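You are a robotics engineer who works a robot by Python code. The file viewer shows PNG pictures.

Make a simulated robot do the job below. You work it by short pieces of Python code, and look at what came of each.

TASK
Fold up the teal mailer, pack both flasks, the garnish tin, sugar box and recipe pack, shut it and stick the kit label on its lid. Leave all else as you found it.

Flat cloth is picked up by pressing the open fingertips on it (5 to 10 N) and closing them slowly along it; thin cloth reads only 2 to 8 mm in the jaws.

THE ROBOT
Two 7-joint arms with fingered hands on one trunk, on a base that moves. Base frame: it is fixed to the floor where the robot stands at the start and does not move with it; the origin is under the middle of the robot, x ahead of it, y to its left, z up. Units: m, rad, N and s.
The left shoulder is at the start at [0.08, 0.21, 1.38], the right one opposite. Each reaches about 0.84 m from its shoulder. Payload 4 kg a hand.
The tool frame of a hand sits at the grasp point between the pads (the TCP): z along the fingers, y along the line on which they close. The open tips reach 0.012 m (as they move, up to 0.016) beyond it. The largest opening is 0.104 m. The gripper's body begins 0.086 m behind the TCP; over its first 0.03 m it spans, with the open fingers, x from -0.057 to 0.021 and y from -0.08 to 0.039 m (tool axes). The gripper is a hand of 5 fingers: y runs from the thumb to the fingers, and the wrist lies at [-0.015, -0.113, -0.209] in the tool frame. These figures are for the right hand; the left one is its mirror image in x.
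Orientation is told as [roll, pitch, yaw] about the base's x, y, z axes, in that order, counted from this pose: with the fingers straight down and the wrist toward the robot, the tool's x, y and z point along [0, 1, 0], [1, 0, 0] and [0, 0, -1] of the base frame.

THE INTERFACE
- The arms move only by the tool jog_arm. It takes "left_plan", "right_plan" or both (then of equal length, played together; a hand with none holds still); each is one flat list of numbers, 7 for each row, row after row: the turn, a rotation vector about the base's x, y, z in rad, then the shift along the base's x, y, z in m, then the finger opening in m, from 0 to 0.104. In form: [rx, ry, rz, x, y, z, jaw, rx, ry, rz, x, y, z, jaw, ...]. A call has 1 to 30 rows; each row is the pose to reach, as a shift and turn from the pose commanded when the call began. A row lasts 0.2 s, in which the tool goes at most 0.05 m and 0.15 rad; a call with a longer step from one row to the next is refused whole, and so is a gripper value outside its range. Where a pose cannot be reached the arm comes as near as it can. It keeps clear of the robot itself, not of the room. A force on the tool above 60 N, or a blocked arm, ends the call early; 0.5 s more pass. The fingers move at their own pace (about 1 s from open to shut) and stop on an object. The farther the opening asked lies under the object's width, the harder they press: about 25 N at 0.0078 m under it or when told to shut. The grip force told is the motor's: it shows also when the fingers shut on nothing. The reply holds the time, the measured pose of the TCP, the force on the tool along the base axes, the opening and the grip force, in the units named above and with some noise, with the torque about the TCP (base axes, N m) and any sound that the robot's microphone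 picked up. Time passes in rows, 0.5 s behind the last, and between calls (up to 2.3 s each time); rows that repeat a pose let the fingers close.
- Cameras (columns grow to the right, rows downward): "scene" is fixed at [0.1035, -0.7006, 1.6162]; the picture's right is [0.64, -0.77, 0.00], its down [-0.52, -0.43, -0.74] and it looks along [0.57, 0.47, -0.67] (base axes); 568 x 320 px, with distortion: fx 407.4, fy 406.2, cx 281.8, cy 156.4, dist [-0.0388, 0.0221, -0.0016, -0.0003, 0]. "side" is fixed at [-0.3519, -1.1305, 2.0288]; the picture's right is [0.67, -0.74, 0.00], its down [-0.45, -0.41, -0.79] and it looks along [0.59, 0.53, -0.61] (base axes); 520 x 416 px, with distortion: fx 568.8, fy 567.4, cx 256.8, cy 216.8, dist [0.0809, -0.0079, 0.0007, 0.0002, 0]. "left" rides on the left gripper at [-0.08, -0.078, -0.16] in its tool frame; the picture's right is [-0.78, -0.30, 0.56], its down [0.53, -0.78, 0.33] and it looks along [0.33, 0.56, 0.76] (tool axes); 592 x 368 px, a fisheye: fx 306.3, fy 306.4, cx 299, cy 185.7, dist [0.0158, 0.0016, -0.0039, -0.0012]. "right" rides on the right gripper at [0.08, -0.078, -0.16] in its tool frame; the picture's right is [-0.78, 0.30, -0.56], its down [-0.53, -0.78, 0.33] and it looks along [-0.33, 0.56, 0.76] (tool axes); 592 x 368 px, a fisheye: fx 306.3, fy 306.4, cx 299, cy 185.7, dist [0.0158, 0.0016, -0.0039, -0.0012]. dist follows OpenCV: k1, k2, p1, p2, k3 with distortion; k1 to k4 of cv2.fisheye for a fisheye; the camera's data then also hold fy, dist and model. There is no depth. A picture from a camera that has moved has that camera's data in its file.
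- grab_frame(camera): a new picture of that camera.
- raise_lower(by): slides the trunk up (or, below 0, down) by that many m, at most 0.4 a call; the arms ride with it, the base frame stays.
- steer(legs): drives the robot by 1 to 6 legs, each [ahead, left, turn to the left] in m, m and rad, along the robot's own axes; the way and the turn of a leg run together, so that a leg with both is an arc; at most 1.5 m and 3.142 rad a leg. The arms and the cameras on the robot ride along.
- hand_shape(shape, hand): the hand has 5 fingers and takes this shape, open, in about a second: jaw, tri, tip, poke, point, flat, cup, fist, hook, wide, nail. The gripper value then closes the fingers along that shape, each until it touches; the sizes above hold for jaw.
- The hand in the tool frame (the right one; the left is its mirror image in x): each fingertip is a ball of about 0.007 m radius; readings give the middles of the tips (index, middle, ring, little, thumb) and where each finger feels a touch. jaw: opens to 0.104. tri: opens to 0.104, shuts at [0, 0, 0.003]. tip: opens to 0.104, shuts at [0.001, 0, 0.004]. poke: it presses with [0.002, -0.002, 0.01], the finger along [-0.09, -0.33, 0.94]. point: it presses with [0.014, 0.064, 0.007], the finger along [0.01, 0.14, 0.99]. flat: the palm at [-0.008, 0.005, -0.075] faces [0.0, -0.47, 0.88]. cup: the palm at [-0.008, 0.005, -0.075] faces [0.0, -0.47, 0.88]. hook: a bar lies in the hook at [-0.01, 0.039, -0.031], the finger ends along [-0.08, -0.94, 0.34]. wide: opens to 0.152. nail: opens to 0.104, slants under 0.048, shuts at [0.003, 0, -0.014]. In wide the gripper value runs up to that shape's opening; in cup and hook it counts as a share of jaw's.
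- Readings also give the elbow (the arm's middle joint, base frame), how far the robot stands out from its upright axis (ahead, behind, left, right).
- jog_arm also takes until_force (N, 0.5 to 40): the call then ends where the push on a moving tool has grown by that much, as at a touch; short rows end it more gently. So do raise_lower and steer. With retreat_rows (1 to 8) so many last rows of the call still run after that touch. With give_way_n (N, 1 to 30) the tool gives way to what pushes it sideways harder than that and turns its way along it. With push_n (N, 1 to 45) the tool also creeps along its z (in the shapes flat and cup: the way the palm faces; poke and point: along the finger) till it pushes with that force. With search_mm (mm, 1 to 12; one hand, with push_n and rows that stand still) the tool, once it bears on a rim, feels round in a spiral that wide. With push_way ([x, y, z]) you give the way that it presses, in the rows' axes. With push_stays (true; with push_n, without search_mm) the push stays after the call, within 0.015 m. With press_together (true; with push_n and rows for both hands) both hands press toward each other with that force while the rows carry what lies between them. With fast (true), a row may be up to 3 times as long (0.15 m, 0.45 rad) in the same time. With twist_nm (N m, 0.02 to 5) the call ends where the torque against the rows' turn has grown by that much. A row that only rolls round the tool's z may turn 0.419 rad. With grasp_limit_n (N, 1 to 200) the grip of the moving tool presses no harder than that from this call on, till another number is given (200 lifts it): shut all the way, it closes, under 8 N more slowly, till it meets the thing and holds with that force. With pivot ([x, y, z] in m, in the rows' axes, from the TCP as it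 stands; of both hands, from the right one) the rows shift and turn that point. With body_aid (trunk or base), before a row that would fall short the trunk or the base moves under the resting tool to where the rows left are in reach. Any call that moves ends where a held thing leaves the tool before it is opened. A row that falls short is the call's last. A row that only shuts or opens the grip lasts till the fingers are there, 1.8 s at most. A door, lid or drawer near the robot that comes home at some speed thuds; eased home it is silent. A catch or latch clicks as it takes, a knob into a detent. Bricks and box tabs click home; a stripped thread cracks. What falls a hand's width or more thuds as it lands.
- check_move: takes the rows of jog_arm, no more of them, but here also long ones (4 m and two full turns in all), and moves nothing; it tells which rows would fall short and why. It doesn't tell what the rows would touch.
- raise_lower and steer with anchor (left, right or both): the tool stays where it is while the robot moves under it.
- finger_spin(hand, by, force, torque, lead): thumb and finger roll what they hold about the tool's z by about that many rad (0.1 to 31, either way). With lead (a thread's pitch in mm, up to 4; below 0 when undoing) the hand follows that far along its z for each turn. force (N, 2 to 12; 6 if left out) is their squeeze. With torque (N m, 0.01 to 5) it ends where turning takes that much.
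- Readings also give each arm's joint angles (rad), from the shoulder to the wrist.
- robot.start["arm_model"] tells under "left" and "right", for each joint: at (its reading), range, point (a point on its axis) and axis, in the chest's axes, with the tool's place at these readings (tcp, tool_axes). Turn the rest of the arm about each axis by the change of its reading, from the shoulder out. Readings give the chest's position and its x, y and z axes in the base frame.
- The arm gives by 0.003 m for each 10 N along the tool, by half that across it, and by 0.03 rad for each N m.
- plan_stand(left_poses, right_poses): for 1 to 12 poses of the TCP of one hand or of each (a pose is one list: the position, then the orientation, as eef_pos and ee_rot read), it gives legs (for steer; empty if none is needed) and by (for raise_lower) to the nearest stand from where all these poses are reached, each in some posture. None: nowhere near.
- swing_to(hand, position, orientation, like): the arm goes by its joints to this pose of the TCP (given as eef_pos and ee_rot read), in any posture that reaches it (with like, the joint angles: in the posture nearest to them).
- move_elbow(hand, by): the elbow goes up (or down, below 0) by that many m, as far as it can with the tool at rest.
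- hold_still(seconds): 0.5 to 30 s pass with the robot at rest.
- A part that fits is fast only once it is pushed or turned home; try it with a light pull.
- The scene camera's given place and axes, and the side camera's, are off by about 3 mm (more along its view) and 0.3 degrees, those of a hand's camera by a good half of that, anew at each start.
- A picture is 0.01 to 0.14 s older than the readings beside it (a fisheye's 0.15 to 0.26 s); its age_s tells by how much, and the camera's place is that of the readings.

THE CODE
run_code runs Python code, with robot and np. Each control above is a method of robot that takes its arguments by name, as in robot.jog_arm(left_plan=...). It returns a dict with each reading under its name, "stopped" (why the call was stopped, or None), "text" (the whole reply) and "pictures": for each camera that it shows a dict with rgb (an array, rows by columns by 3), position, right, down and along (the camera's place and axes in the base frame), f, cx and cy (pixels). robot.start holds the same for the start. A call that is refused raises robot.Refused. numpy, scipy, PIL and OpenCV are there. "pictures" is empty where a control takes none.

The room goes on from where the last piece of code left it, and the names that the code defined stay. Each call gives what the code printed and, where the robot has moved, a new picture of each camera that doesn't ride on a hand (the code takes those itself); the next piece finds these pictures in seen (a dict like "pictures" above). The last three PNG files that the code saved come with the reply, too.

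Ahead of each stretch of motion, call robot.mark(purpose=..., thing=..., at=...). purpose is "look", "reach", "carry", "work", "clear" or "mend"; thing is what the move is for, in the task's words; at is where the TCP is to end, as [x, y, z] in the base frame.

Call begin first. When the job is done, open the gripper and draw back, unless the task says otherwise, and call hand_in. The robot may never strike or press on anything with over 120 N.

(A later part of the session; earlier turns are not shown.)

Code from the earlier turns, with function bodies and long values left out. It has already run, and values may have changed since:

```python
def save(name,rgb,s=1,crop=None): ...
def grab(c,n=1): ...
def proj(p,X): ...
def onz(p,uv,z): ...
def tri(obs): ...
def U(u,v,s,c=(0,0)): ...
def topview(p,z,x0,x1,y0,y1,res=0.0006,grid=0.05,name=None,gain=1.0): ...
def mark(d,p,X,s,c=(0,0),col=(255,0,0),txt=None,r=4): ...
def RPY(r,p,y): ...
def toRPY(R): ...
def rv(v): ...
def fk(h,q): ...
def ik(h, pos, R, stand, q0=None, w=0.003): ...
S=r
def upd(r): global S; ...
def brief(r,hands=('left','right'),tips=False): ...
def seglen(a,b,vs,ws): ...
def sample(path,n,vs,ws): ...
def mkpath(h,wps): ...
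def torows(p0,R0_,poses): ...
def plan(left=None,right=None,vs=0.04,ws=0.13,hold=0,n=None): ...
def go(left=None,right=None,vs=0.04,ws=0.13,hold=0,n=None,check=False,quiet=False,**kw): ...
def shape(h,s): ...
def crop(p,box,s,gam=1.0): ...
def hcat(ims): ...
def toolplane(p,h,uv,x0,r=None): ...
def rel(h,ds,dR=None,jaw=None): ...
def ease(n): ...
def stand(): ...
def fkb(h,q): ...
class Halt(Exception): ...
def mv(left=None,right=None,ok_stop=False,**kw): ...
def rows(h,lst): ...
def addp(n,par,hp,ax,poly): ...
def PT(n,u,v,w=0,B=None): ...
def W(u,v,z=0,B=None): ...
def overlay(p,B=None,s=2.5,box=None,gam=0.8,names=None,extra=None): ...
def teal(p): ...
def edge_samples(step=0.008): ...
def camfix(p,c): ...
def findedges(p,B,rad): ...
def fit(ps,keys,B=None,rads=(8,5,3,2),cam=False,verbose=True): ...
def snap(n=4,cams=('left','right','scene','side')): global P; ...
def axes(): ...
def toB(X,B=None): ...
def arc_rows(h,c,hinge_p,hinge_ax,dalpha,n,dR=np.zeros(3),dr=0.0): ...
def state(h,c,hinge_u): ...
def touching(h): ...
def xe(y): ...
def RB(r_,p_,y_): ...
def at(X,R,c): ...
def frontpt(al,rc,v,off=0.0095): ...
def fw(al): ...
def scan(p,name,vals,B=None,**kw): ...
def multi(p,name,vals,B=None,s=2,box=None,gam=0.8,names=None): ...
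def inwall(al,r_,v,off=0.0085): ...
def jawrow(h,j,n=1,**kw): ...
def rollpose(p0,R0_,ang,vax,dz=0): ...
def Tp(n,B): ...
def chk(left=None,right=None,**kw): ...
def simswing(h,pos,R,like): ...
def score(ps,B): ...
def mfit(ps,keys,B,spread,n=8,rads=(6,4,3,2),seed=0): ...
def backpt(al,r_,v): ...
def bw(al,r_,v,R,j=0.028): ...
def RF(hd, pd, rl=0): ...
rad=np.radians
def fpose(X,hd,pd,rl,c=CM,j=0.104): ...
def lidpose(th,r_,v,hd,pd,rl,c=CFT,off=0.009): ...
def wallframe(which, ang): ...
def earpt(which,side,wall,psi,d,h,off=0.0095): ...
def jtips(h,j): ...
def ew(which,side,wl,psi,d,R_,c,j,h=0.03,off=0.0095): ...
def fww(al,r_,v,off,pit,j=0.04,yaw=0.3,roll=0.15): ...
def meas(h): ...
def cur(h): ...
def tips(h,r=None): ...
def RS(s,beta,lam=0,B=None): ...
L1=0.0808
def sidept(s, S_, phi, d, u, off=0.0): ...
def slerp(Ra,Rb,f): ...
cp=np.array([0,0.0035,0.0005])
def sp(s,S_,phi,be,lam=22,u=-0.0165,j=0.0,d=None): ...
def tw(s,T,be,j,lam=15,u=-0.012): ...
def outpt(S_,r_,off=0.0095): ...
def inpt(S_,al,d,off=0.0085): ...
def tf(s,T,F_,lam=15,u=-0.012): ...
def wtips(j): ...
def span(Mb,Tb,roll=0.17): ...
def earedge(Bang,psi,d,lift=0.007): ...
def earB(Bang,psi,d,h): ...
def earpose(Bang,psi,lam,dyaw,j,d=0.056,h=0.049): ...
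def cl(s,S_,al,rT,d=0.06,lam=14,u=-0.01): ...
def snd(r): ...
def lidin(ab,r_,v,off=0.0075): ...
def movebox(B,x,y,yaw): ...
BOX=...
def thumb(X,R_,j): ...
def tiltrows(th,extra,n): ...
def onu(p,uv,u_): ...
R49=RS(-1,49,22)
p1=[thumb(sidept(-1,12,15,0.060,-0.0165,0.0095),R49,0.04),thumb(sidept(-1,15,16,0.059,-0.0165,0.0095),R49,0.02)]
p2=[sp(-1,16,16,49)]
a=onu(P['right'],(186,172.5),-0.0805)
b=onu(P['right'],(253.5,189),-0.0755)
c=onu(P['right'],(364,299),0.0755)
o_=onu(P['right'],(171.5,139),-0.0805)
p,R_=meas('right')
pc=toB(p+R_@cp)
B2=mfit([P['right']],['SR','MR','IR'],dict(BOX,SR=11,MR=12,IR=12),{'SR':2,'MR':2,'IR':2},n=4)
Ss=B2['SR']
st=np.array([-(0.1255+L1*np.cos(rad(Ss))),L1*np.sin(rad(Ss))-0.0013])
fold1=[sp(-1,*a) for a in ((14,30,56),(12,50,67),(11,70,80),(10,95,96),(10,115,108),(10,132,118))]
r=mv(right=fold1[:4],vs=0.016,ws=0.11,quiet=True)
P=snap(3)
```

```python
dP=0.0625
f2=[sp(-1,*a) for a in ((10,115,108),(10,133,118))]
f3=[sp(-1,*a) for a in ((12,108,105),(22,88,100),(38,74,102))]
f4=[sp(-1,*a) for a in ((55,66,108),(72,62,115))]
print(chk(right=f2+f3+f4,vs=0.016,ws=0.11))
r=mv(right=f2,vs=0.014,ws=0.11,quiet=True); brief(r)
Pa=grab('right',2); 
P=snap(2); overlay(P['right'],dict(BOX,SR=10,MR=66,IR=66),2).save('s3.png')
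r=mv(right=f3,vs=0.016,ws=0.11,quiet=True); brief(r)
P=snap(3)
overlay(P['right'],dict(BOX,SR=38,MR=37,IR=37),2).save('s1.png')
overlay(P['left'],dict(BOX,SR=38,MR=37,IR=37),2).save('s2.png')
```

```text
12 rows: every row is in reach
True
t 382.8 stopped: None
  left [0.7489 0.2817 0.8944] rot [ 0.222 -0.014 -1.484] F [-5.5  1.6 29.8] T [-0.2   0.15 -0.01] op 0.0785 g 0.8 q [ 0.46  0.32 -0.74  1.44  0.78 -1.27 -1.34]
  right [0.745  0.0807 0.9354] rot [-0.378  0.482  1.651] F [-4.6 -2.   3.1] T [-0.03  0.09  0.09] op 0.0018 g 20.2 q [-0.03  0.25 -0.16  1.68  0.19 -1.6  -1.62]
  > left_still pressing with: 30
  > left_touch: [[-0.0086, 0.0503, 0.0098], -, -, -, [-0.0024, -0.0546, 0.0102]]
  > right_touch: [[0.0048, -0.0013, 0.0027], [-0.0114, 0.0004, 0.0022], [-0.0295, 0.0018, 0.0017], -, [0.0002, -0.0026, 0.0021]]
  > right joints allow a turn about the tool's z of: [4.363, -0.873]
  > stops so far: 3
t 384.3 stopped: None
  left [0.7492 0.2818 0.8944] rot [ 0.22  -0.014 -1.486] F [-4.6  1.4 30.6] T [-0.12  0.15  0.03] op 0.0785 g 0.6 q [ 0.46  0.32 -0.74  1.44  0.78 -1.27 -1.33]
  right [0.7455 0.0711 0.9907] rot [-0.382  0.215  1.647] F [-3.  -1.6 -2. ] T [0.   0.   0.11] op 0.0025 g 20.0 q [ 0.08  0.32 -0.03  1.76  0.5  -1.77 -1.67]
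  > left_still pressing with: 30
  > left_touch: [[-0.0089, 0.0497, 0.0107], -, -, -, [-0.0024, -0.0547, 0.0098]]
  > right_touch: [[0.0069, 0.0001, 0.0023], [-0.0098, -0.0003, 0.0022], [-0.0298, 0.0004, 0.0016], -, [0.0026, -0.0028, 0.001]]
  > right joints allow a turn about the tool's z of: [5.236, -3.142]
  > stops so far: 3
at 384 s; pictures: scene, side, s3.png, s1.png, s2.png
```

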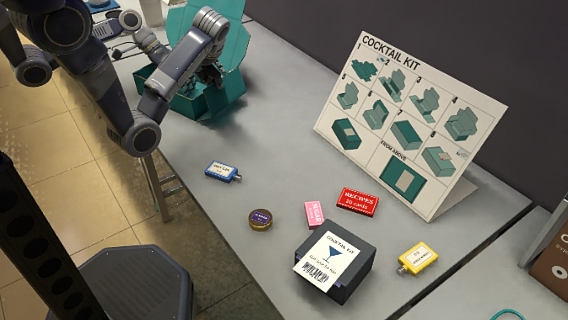

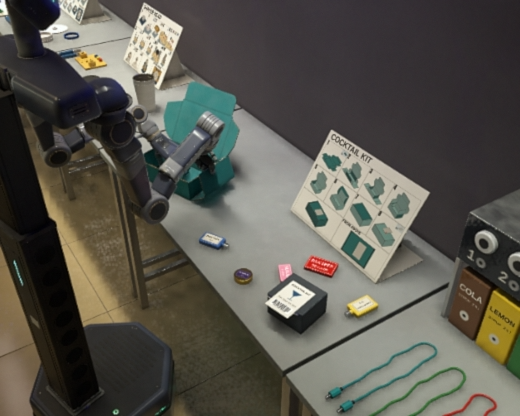

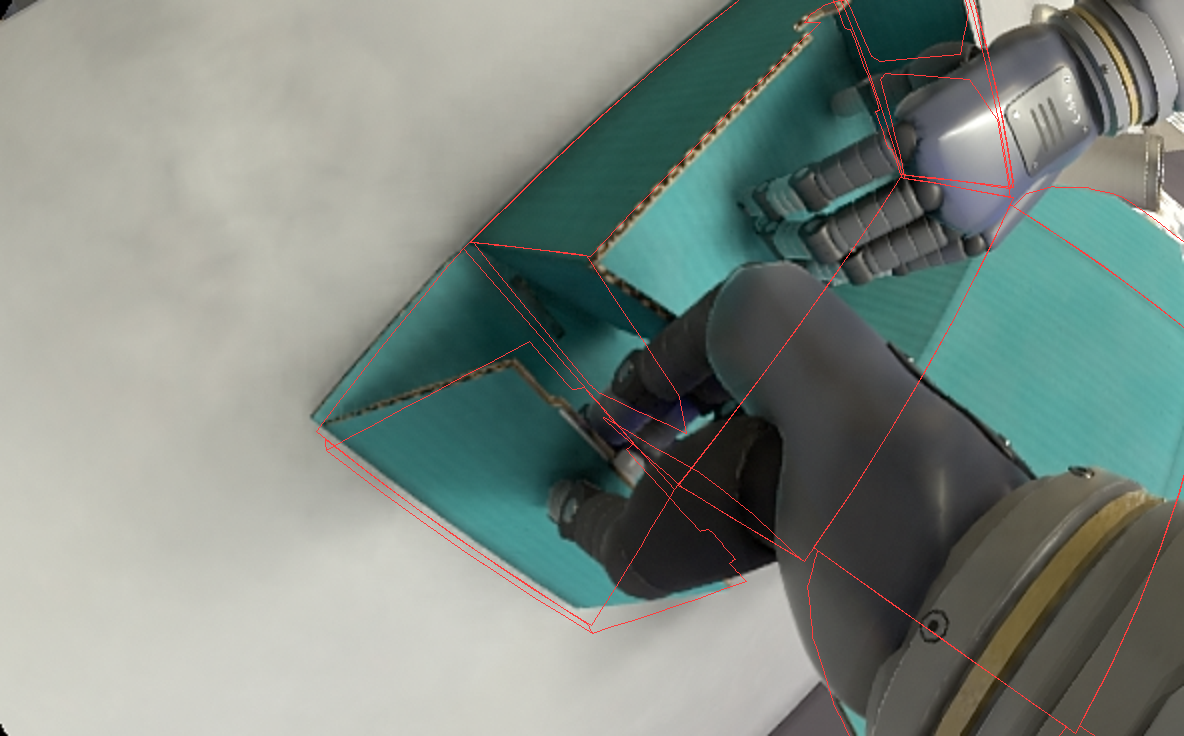

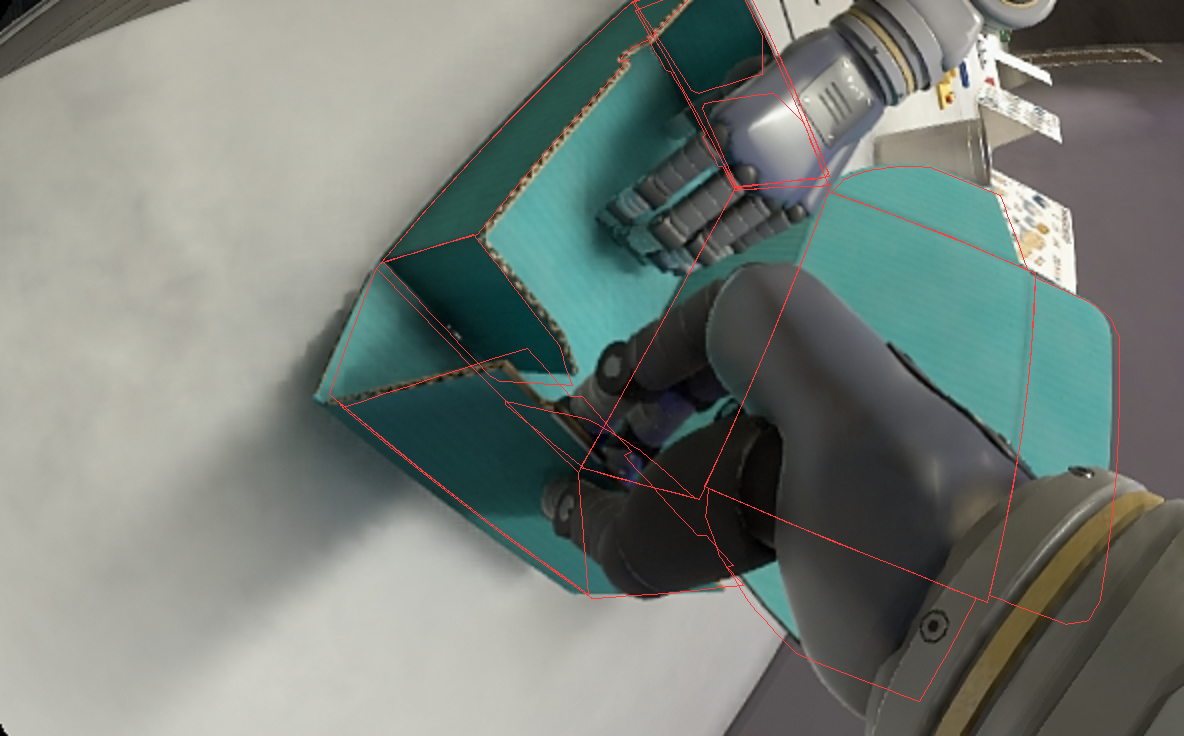

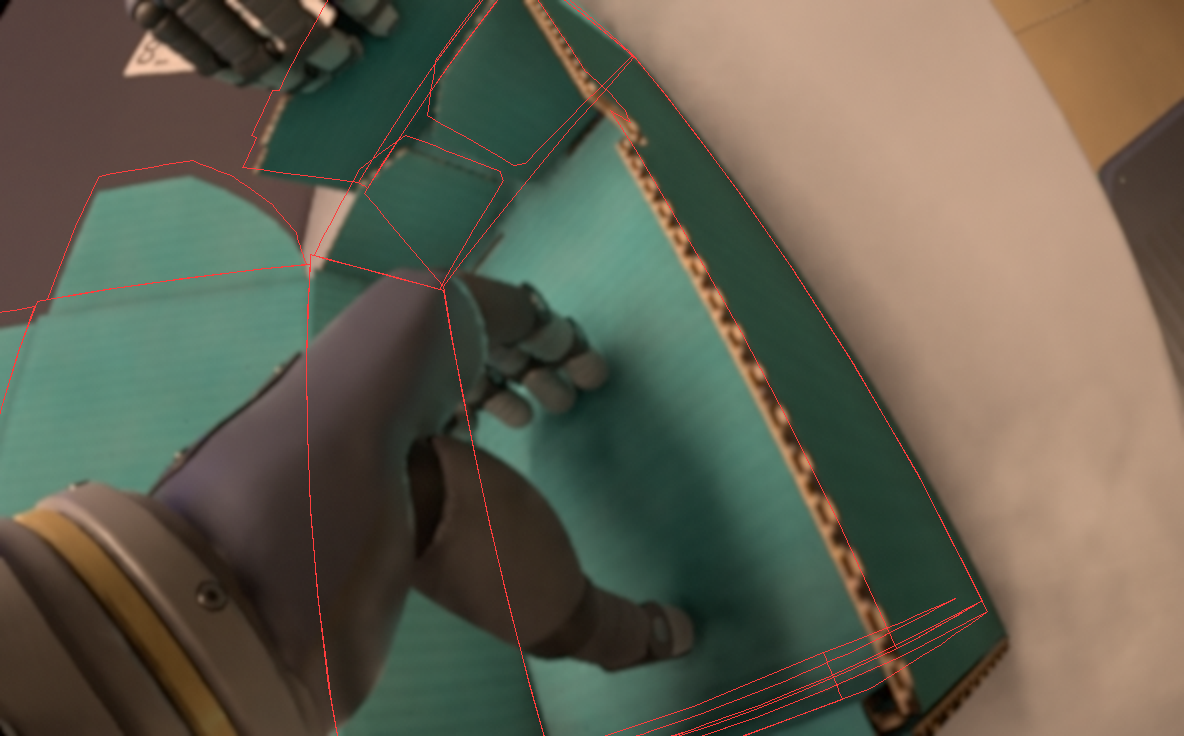

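```python
r=mv(right=f4,vs=0.016,ws=0.11,quiet=True); brief(r)
P=snap(2); overlay(P['right'],dict(BOX,SR=72,MR=31,IR=31),2).save('s3.png')
rel1=[sp(-1,60,64,110,lam=20,j=0.012),sp(-1,46,66,104,lam=18,j=0.05),tw(-1,(0.108,0.105),92,0.10),tw(-1,(0.108,0.065),72,0.11)]
rel2=[tw(-1,(0.098,0.03),54,0.11),tw(-1,(0.084,0.018),46,0.11),tw(-1,(0.066,0.020),46,0.11),tw(-1,(0.052,0.040),46,0.11)]
print(chk(right=rel1+rel2,vs=0.02,ws=0.12))
r=mv(right=rel1,vs=0.016,ws=0.11,quiet=True); brief(r,tips=True)
P=snap(3)
B2=mfit([P['right'],P['scene']],['SR','MR','IR','EFR','EBR'],dict(BOX,SR=33,MR=35,IR=35),{'SR':5,'MR':4,'IR':4},n=4)
overlay(P['right'],B2,2).save('s1.png')
overlay(P['scene'],B2,5,(110,0,300,150)).save('s2.png')
```

```text
t 385.5 stopped: None
  left [0.7491 0.2818 0.8944] rot [ 0.222 -0.014 -1.484] F [-4.1  0.7 30.4] T [-0.18  0.15  0.05] op 0.0785 g 0.0 q [ 0.46  0.32 -0.74  1.44  0.78 -1.27 -1.33]
  right [0.7415 0.1305 1.0068] rot [-0.38   0.439  1.657] F [-2.2 -1.3  0.2] T [-0.07  0.05  0.12] op 0.0021 g 20.0 q [-0.11  0.4  -0.21  1.77  0.24 -1.8  -1.44]
  > left_still pressing with: 30
  > left_touch: [[-0.0098, 0.0511, 0.01], -, -, -, [-0.0014, -0.055, 0.0101]]
  > right_touch: [[0.006, -0.0011, 0.003], [-0.0108, 0.0014, 0.0014], [-0.0293, 0.0013, 0.002], -, [0.0006, -0.0033, 0.0023]]
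  > right joints allow a turn about the tool's z of: [4.538, -2.967]
  > stops so far: 3
14 rows: every row is in reach
True
t 388.5 stopped: None
  left [0.7493 0.2817 0.8944] rot [ 0.22  -0.014 -1.484] F [-4.2  1.4 30.9] T [-0.13  0.12  0.05] op 0.0787 g 0.1 q [ 0.46  0.32 -0.74  1.44  0.78 -1.27 -1.34]
    tips [[-0.0054, 0.0471, 0.0027], [0.0108, 0.0474, 0.0036], [0.028, 0.048, -0.0001], [0.0417, 0.0475, -0.014], [0.0004, -0.0486, 0.0026]]
  right [0.7546 0.0637 0.9675] rot [-0.263 -0.312  1.641] F [-0.2  0.6 -0.4] T [ 0.03 -0.02 -0.03] op 0.1094 g 0.0 q [ 0.2   0.39  0.17  1.37  0.95 -1.83 -1.81]
    tips [[0.0054, 0.0628, 0.001], [-0.0109, 0.0618, 0.0013], [-0.0286, 0.0623, -0.0019], [-0.0418, 0.0569, -0.0188], [0.0002, -0.0624, 0.0002]]
  > left_still pressing with: 30
  > left_touch: [[-0.0088, 0.0506, 0.0093], -, -, -, [-0.0018, -0.0545, 0.0095]]
  > right joints allow a turn about the tool's z of: [3.491, -2.094]
  > stops so far: 3
383 {'SR': 50.5091, 'MR': -26.9748, 'IR': 56.3706, 'EFR': 90.5473, 'EBR': 93.8303}
at 389 s; pictures: scene, side, s3.png, s1.png, s2.png
```

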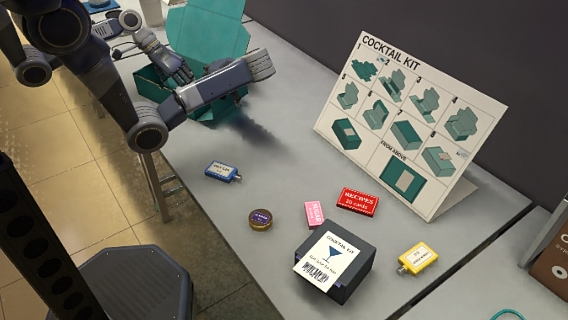

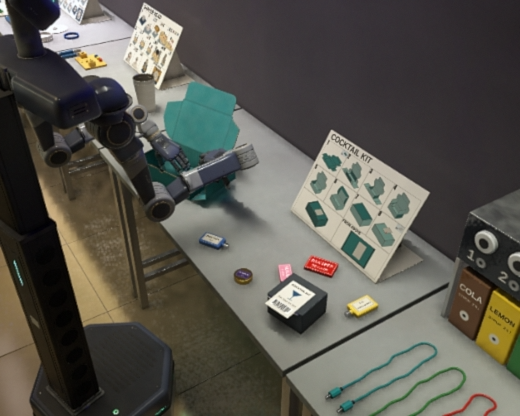

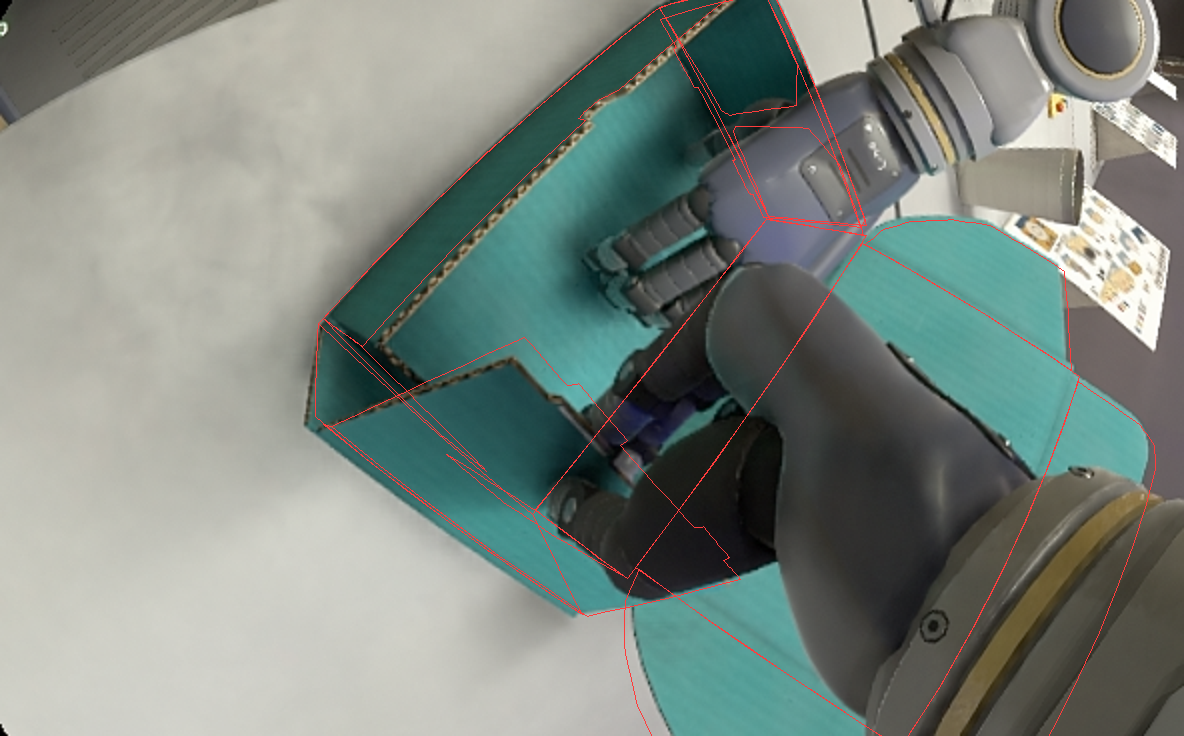

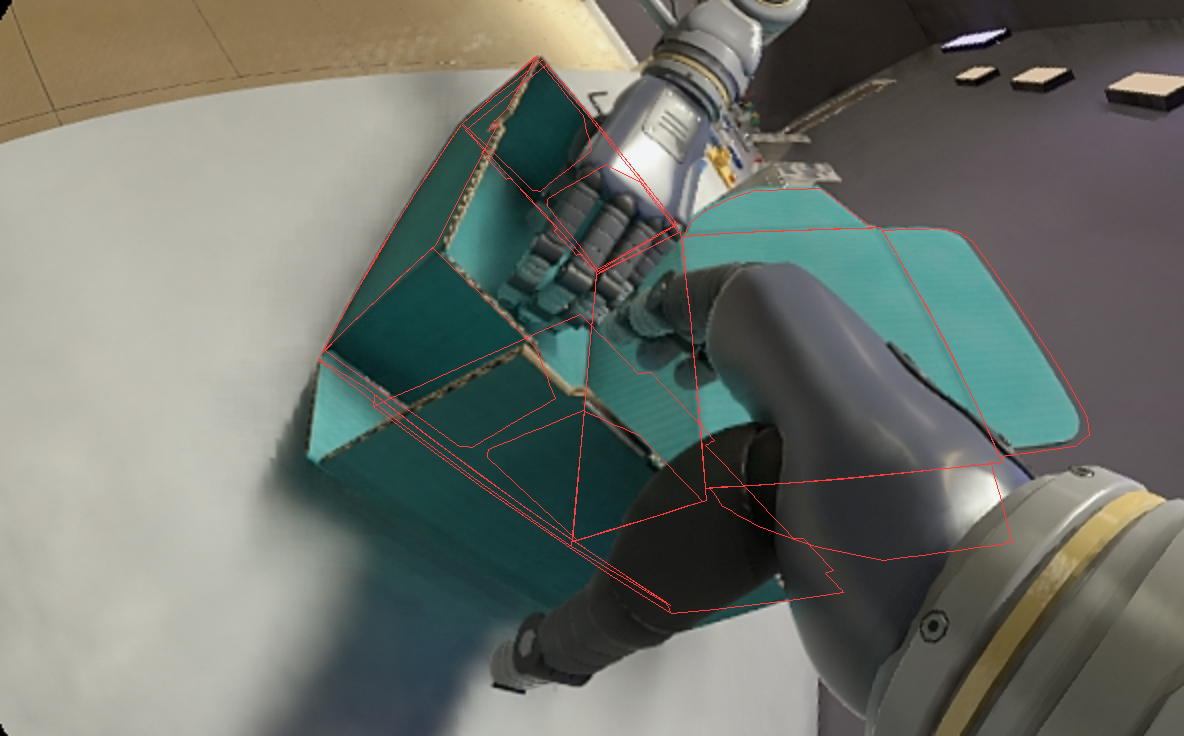

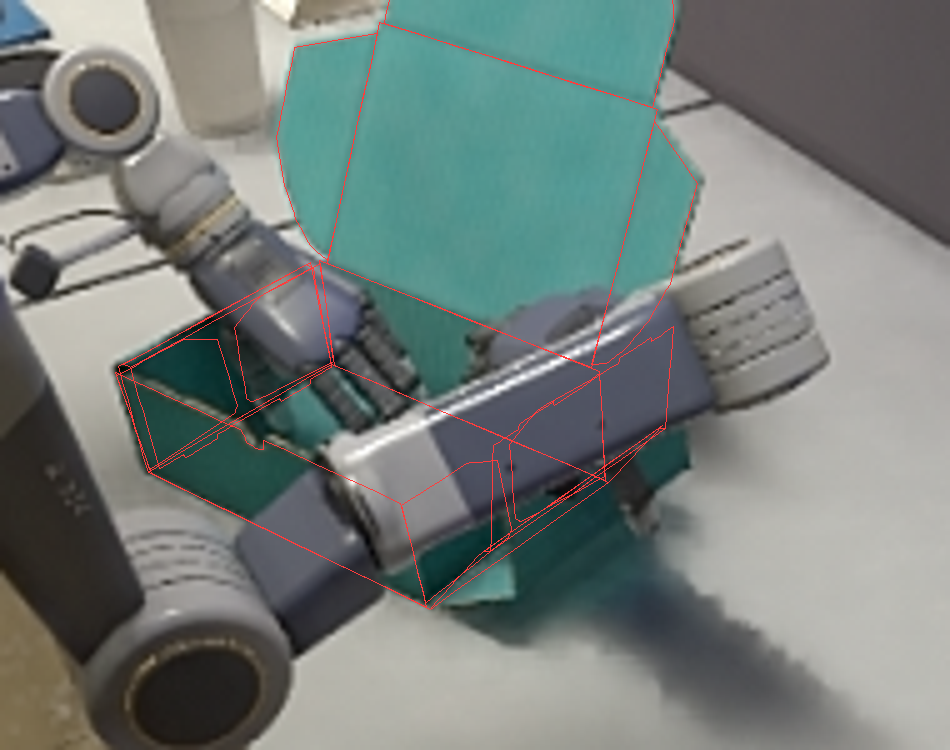

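```python
def sideang(p,uv1,uv2):
    a=onu(p,uv1,-0.0795); b=onu(p,uv2,-0.0755)
    S_=np.degrees(np.arctan2(a[2]+0.0013,-a[1]-0.1255)); al=np.degrees(np.arctan2(b[2]-a[2],-(b[1]-a[1])))%360
    print(np.round(a,4),np.round(b,4),'S',round(S_,1),'len',round(np.hypot(a[2]+0.0013,a[1]+0.1255),4),'abs',round(al,1),'len',round(np.linalg.norm((b-a)[1:]),4)); return S_,al
S_,al=sideang(P['right'],(157,230),(262,174.5))
overlay(P['right'],dict(BOX,SR=S_,MR=(al-S_)/2,IR=(al-S_)/2),2).save('s1.png')
```

```text
[-0.0795 -0.1944  0.0435] [-0.0755 -0.1948  0.1215] S 33.0 len 0.0821 abs 89.7 len 0.078
at 389 s; pictures: s1.png
```

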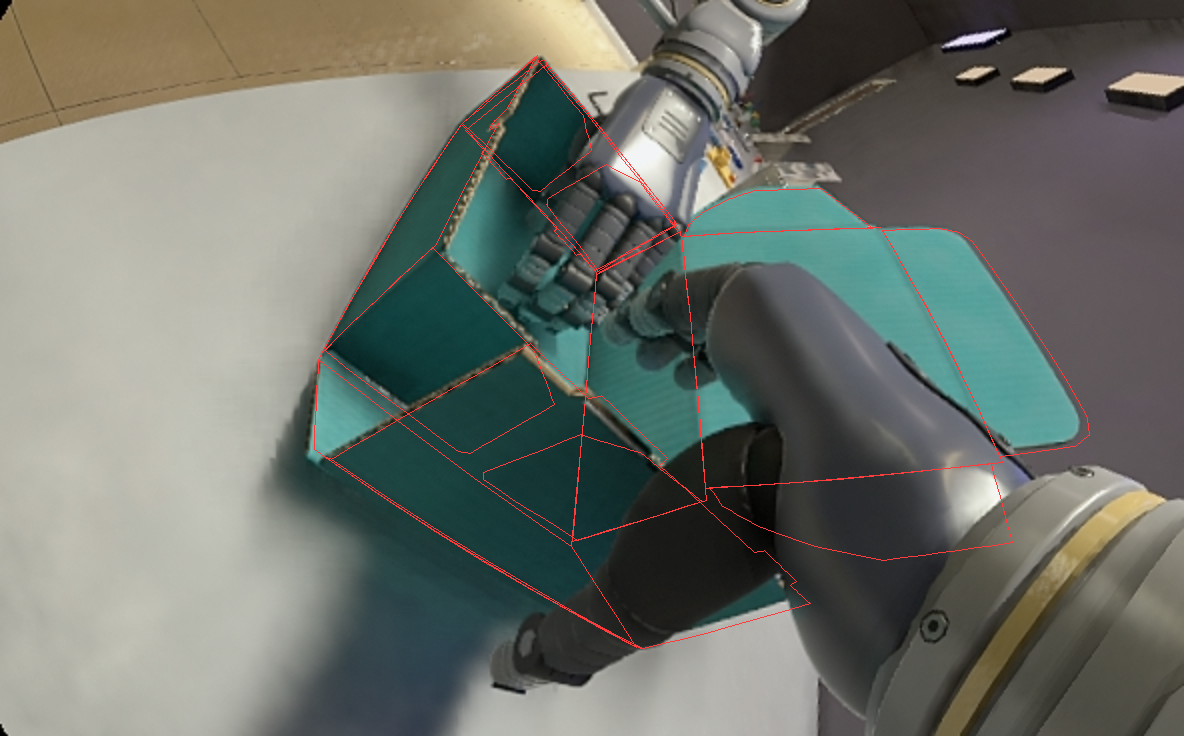

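```python
up1=[tw(-1,(0.100,0.040),52,0.11),tw(-1,(0.082,0.026),41,0.11),tw(-1,(0.064,0.030),39,0.11),tw(-1,outpt(55,0.069),40,0.11),tw(-1,outpt(75,0.068),38,0.11),tw(-1,outpt(90,0.067,0.0105),36,0.10)]
roll1=[cl(-1,91,150,0.067),cl(-1,92,181,0.064)]
roll2=[cl(-1,93,195,0.057),cl(-1,93,210,0.05),cl(-1,92,224,0.043),cl(-1,92,238,0.037,0.058),cl(-1,91.5,251,0.033,0.056),cl(-1,91,262,0.031,0.054)]
q=np.array(S['right_joint angles'])
for w_ in up1+roll1+roll2:
    q,e1,e2,el=ik('right',w_[0],w_[1],stand(),q); print(np.round(q,2),round(e1,4),round(e2,3),np.round(el,2),round(w_[2],3))
print(chk(right=up1+roll1+roll2,vs=0.02,ws=0.12))
```

```text
[ 0.26  0.45  0.28  1.06  1.17 -1.91 -1.95] 0.0 0.0 [ 0.47 -0.01  1.06] 0.11
[ 0.27  0.47  0.32  0.87  1.27 -1.93 -2.03] 0.0 0.0 [ 0.47 -0.01  1.06] 0.11
[ 0.23  0.45  0.33  0.89  1.31 -1.91 -2.  ] 0.0 0.0 [ 0.47 -0.    1.06] 0.11
[ 0.16  0.41  0.33  1.03  1.36 -1.88 -1.91] 0.0 0.0 [0.46 0.   1.05] 0.11
[ 0.11  0.38  0.33  1.08  1.41 -1.84 -1.86] 0.0 0.0 [0.45 0.01 1.05] 0.11
[ 0.08  0.37  0.34  1.08  1.45 -1.82 -1.86] 0.0 0.0 [0.45 0.01 1.05] 0.1
[ 0.09  0.37  0.28  1.16  1.28 -1.78 -1.84] 0.0 0.0 [0.45 0.01 1.05] 0.063
[ 0.01  0.34  0.17  1.41  0.96 -1.69 -1.71] 0.0 0.0 [0.44 0.02 1.05] 0.06
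[-0.01  0.33  0.13  1.44  0.86 -1.65 -1.68] 0.0 0.0 [0.44 0.02 1.05] 0.059
[-0.03  0.33  0.09  1.46  0.76 -1.63 -1.66] 0.0 0.0 [0.43 0.02 1.05] 0.054
[-0.04  0.32  0.07  1.47  0.69 -1.61 -1.65] 0.0 0.0 [0.43 0.02 1.05] 0.047
[-0.05  0.32  0.05  1.47  0.63 -1.6  -1.65] 0.0 0.0 [0.43 0.02 1.05] 0.036
[-0.05  0.32  0.04  1.47  0.59 -1.59 -1.65] 0.0 0.0 [0.43 0.02 1.05] 0.024
[-0.05  0.32  0.04  1.47  0.56 -1.6  -1.65] 0.0 0.0 [0.43 0.02 1.05] 0.013
18 rows: every row is in reach
True
at 389 s; pictures: scene, side
```

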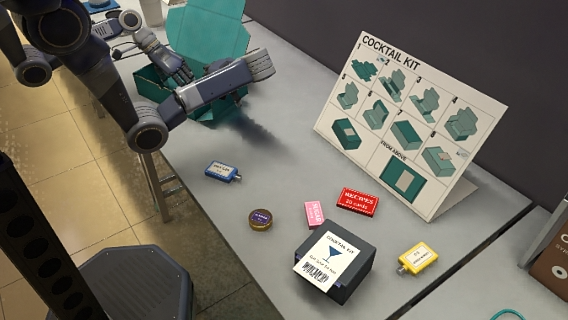

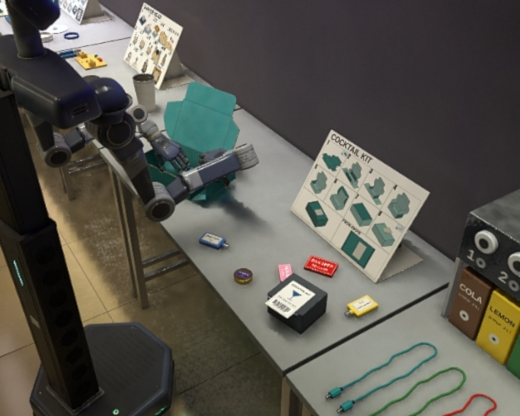

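```python
robot.mark(purpose='work',thing='teal mailer (raise the right outer wall)',at=list(map(float,up1[-1][0])))
r=mv(right=up1,vs=0.016,ws=0.11,quiet=True); brief(r,tips=True)
P=snap(3)
B2=dict(BOX,SR=90,MR=29,IR=29,EFR=90,EBR=90)
overlay(P['right'],B2,2).save('s1.png')
overlay(P['scene'],B2,5,(110,0,300,150)).save('s2.png')
overlay(P['left'],B2,2).save('s3.png')
```

```text
t 391.0 stopped: None
  left [0.7494 0.2817 0.8944] rot [ 0.22  -0.014 -1.484] F [-4.7  0.9 30.7] T [-0.1   0.15  0.04] op 0.0787 g 0.7 q [ 0.46  0.32 -0.74  1.44  0.78 -1.27 -1.34]
    tips [[-0.0054, 0.0471, 0.0027], [0.0108, 0.0474, 0.0036], [0.028, 0.048, -0.0001], [0.0417, 0.0475, -0.014], [0.0004, -0.0486, 0.0026]]
  right [0.7443 0.1362 0.9978] rot [-0.26  -0.949  1.647] F [-0.2 -1.2 -1.3] T [-0.07  0.   -0.06] op 0.1071 g 4.9 q [ 0.09  0.35  0.32  1.09  1.46 -1.82 -1.86]
    tips [[0.0066, 0.0569, 0.0027], [-0.0111, 0.0573, 0.0028], [-0.0285, 0.0557, -0.0004], [-0.0433, 0.0558, -0.0179], [0.0, -0.0599, 0.0015]]
  > left_still pressing with: 30
  > left_touch: [[-0.0085, 0.0508, 0.0107], -, -, -, [-0.002, -0.055, 0.0101]]
  > right_touch: [-, -, -, -, [0.0011, -0.0552, 0.0065]]
  > right joints allow a turn about the tool's z of: [4.363, -1.396]
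  > stops so far: 3
at 391 s; pictures: scene, side, s1.png, s2.png, s3.png
```

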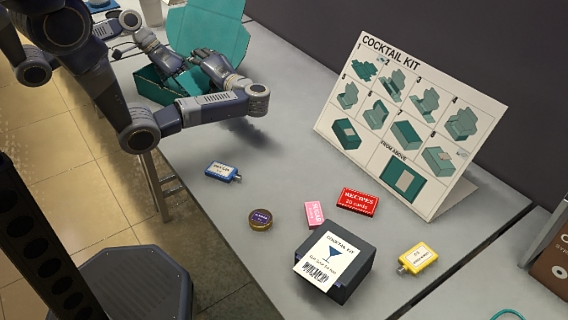

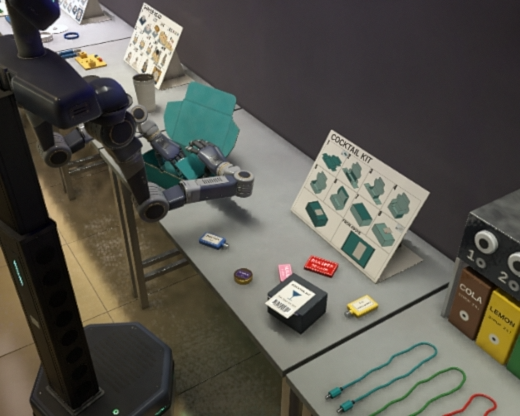

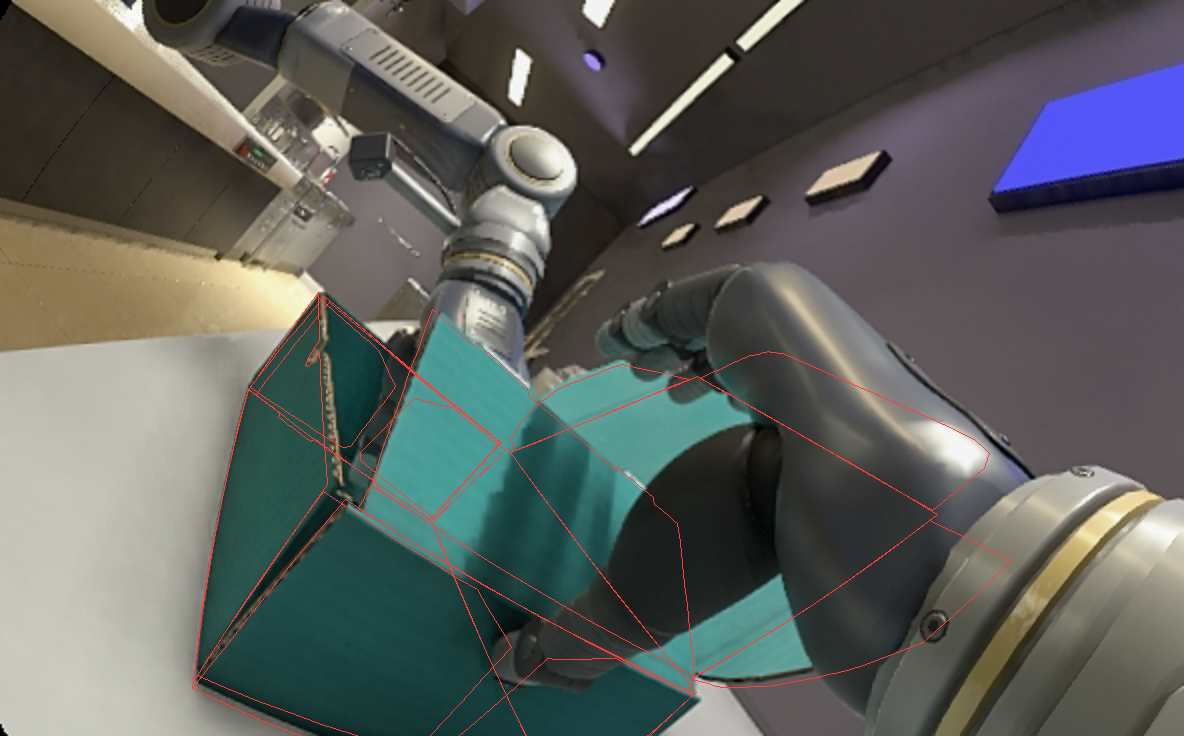

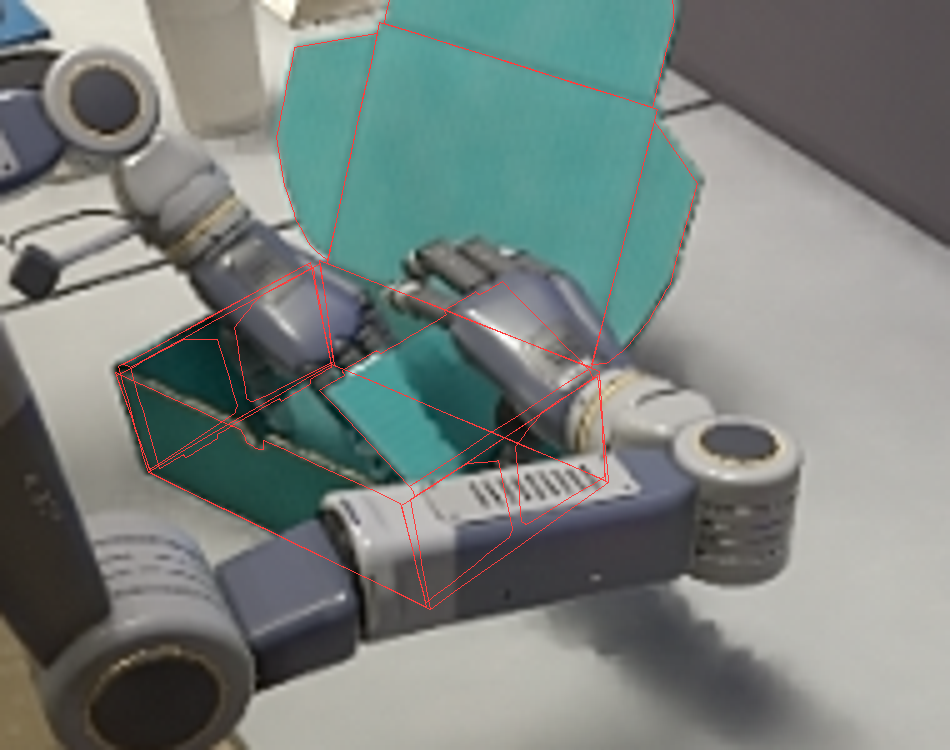

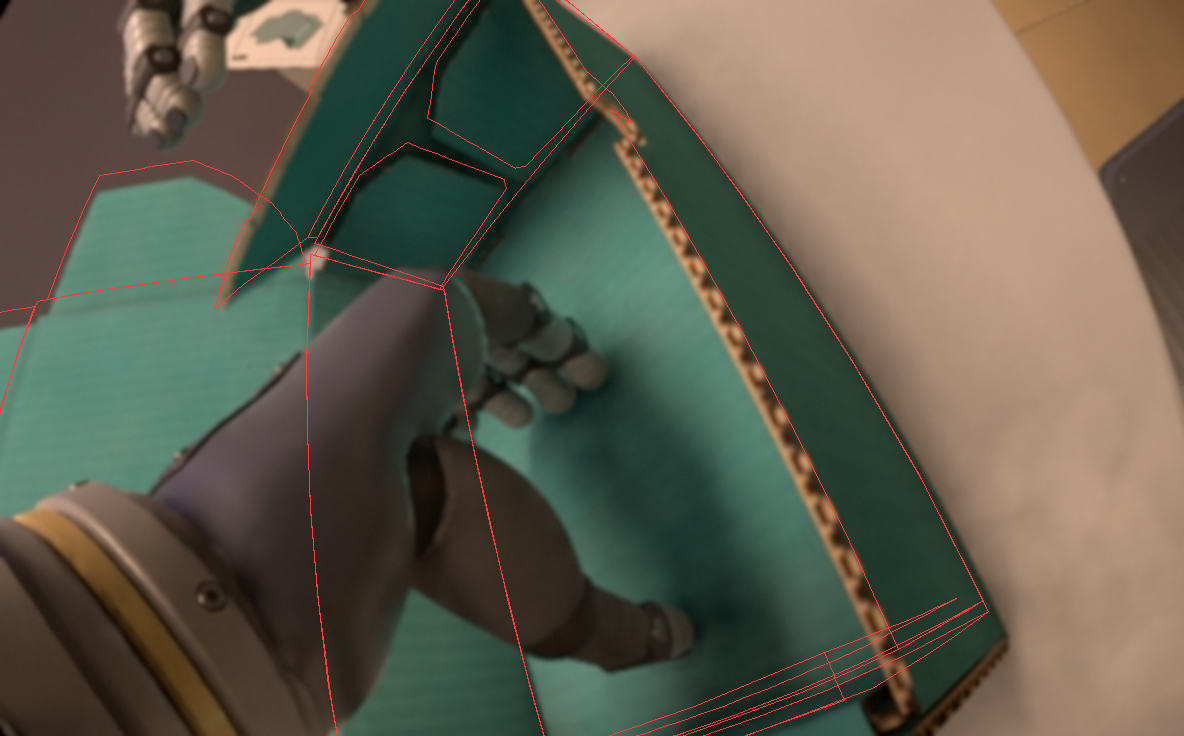

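```python
robot.mark(purpose='work',thing='teal mailer (roll the right inner wall over the ears)',at=list(map(float,roll2[-1][0])))
r=mv(right=roll1+roll2[:1],vs=0.008,ws=0.08,hold=1,quiet=True,grasp_limit_n=25); brief(r,tips=True); print([np.round(toB(t),4) for t in tips('right')])
P=snap(3)
B2=dict(BOX,SR=91,MR=52,IR=52,EFR=90,EBR=90)
overlay(P['right'],B2,2).save('s1.png')
overlay(P['left'],B2,2).save('s3.png')
```

```text
t 394.0 stopped: None
  left [0.7494 0.2817 0.8944] rot [ 0.22  -0.014 -1.484] F [-5.1  0.3 31.1] T [-0.13  0.12  0.03] op 0.0787 g 0.3 q [ 0.46  0.32 -0.74  1.44  0.78 -1.27 -1.34]
    tips [[-0.0054, 0.0471, 0.0027], [0.0108, 0.0474, 0.0036], [0.028, 0.048, -0.0001], [0.0417, 0.0475, -0.014], [0.0004, -0.0486, 0.0026]]
  right [0.7479 0.1424 0.9521] rot [-0.248 -0.229  1.652] F [ 0.1 -1.5  1.2] T [ 0.03  0.   -0.03] op 0.069 g 12.7 q [ 0.    0.32  0.1   1.46  0.87 -1.65 -1.68]
    tips [[0.0067, 0.0448, 0.0043], [-0.0115, 0.0394, 0.0035], [-0.0272, 0.04, -0.0003], [-0.0427, 0.0419, -0.0119], [-0.0005, -0.0403, 0.0029]]
  > left_still pressing with: 30
  > left_touch: [[-0.0091, 0.0507, 0.0101], -, -, -, [-0.0023, -0.0549, 0.0099]]
  > right_touch: [[0.0076, 0.0467, 0.0111], -, -, -, [0.0004, -0.0341, 0.004]]
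  > right joints allow a turn about the tool's z of: [5.236, -2.443]
  > stops so far: 3
[array([-0.0153, -0.0527,  0.0736]), array([ 0.0021, -0.0591,  0.0775]), array([ 0.0164, -0.0602,  0.085 ]), array([ 0.0286, -0.0617,  0.1001]), array([-0.0084, -0.1363,  0.0573])]
at 394 s; pictures: scene, side, s1.png, s3.png
```

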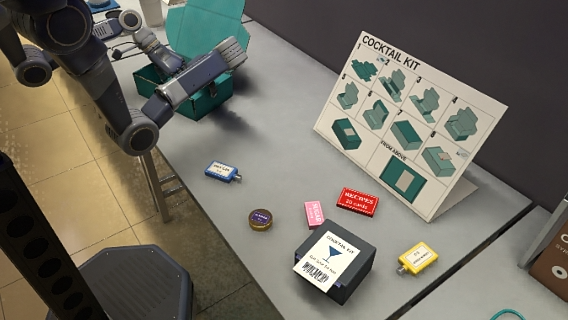

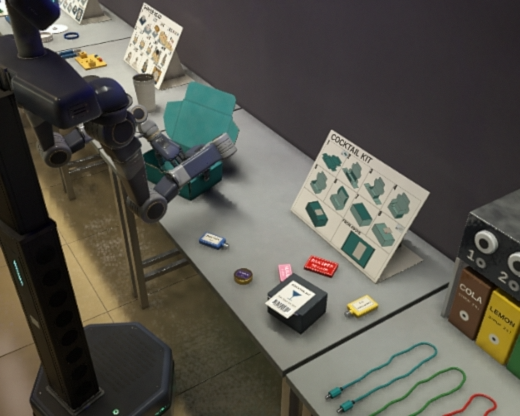

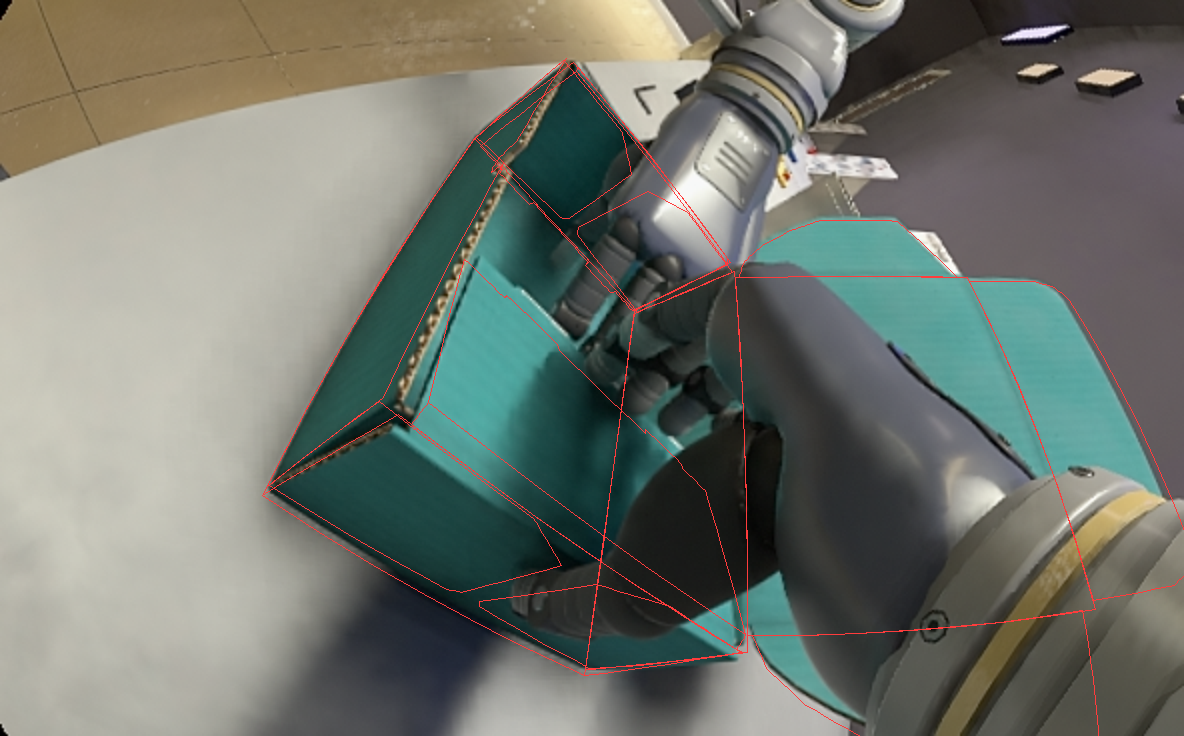

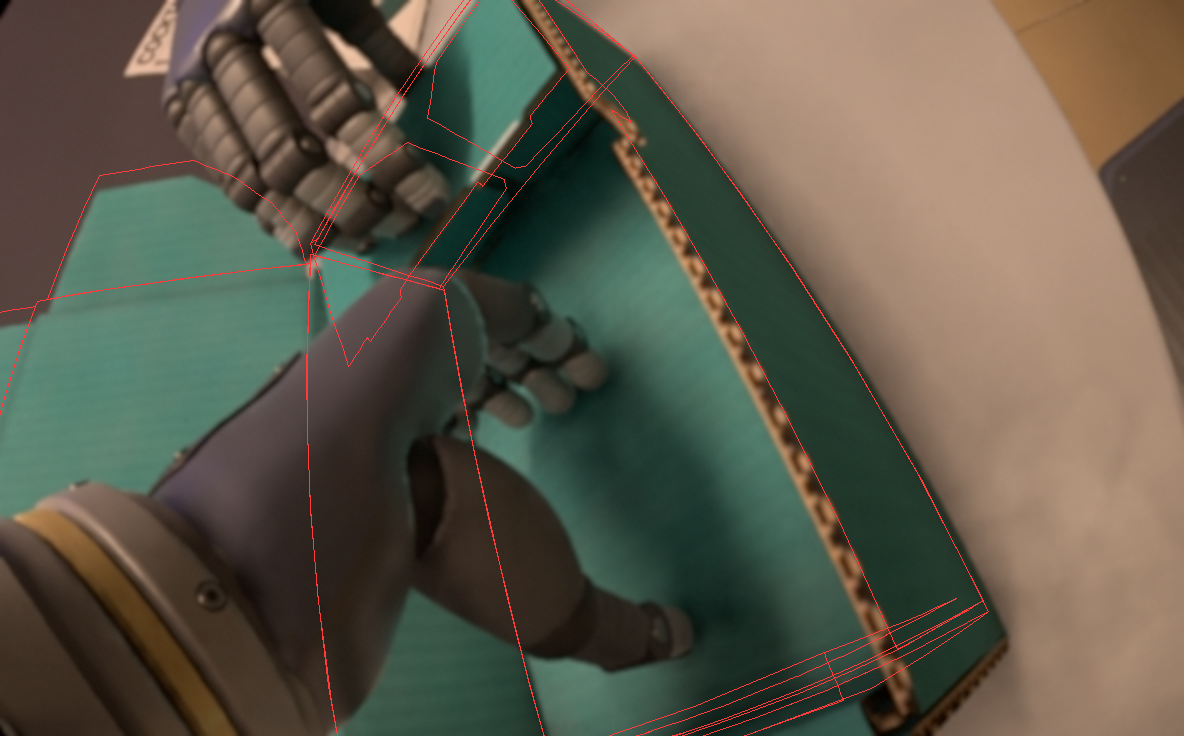

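```python
roll3=[cl(-1,92,208,0.052,0.052),cl(-1,92,224,0.044,0.052),cl(-1,92,238,0.038,0.052)]
r=mv(right=roll3,n=9,hold=2,quiet=True); brief(r,tips=True); print([np.round(toB(t),4) for t in tips('right')]); snd(r)
P=snap(3)
B2=dict(BOX,SR=91,MR=70,IR=70,EFR=90,EBR=90)
overlay(P['right'],B2,2).save('s1.png')
overlay(P['left'],B2,2).save('s3.png')
```

```text
t 397.0 stopped: None
  left [0.7493 0.2818 0.8943] rot [ 0.222 -0.014 -1.484] F [-4.5  0.6 29.5] T [-0.06  0.11  0.03] op 0.0787 g 0.8 q [ 0.46  0.32 -0.74  1.44  0.78 -1.27 -1.34]
    tips [[-0.0054, 0.0471, 0.0027], [0.0108, 0.0474, 0.0036], [0.028, 0.048, -0.0001], [0.0417, 0.0475, -0.014], [0.0004, -0.0486, 0.0026]]
  right [0.7486 0.1296 0.9286] rot [-0.244 -0.068  1.647] F [-0.1 -2.   3.7] T [ 0.   -0.01 -0.04] op 0.0315 g 2.9 q [-0.01  0.31  0.06  1.46  0.72 -1.61 -1.68]
    tips [[0.0058, 0.0219, 0.004], [-0.0117, 0.0211, 0.0031], [-0.0273, 0.0184, -0.0008], [-0.0427, 0.02, -0.0127], [-0.0008, -0.0208, 0.0016]]
  > left_mean force: [-4.26, 1.16, 30.16]
  > left_still pressing with: 30
  > left_touch: [[-0.0084, 0.0516, 0.01], -, -, -, [-0.0021, -0.0546, 0.0097]]
  > right_mean force: [-0.02, -1.84, 3.87]
  > right_touch: [[0.0061, 0.017, 0.0057], [-0.01, 0.0146, 0.0063], -, -, [-0.0014, -0.0149, 0.0032]]
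  > right joints allow a turn about the tool's z of: [5.061, -2.618]
  > stops so far: 3
[array([-0.0147, -0.0882,  0.0418]), array([ 0.0021, -0.0894,  0.0469]), array([ 0.0163, -0.0926,  0.0542]), array([ 0.0284, -0.0921,  0.0695]), array([-0.0089, -0.1311,  0.0428])]
at 397 s; pictures: scene, side, s1.png, s3.png
```

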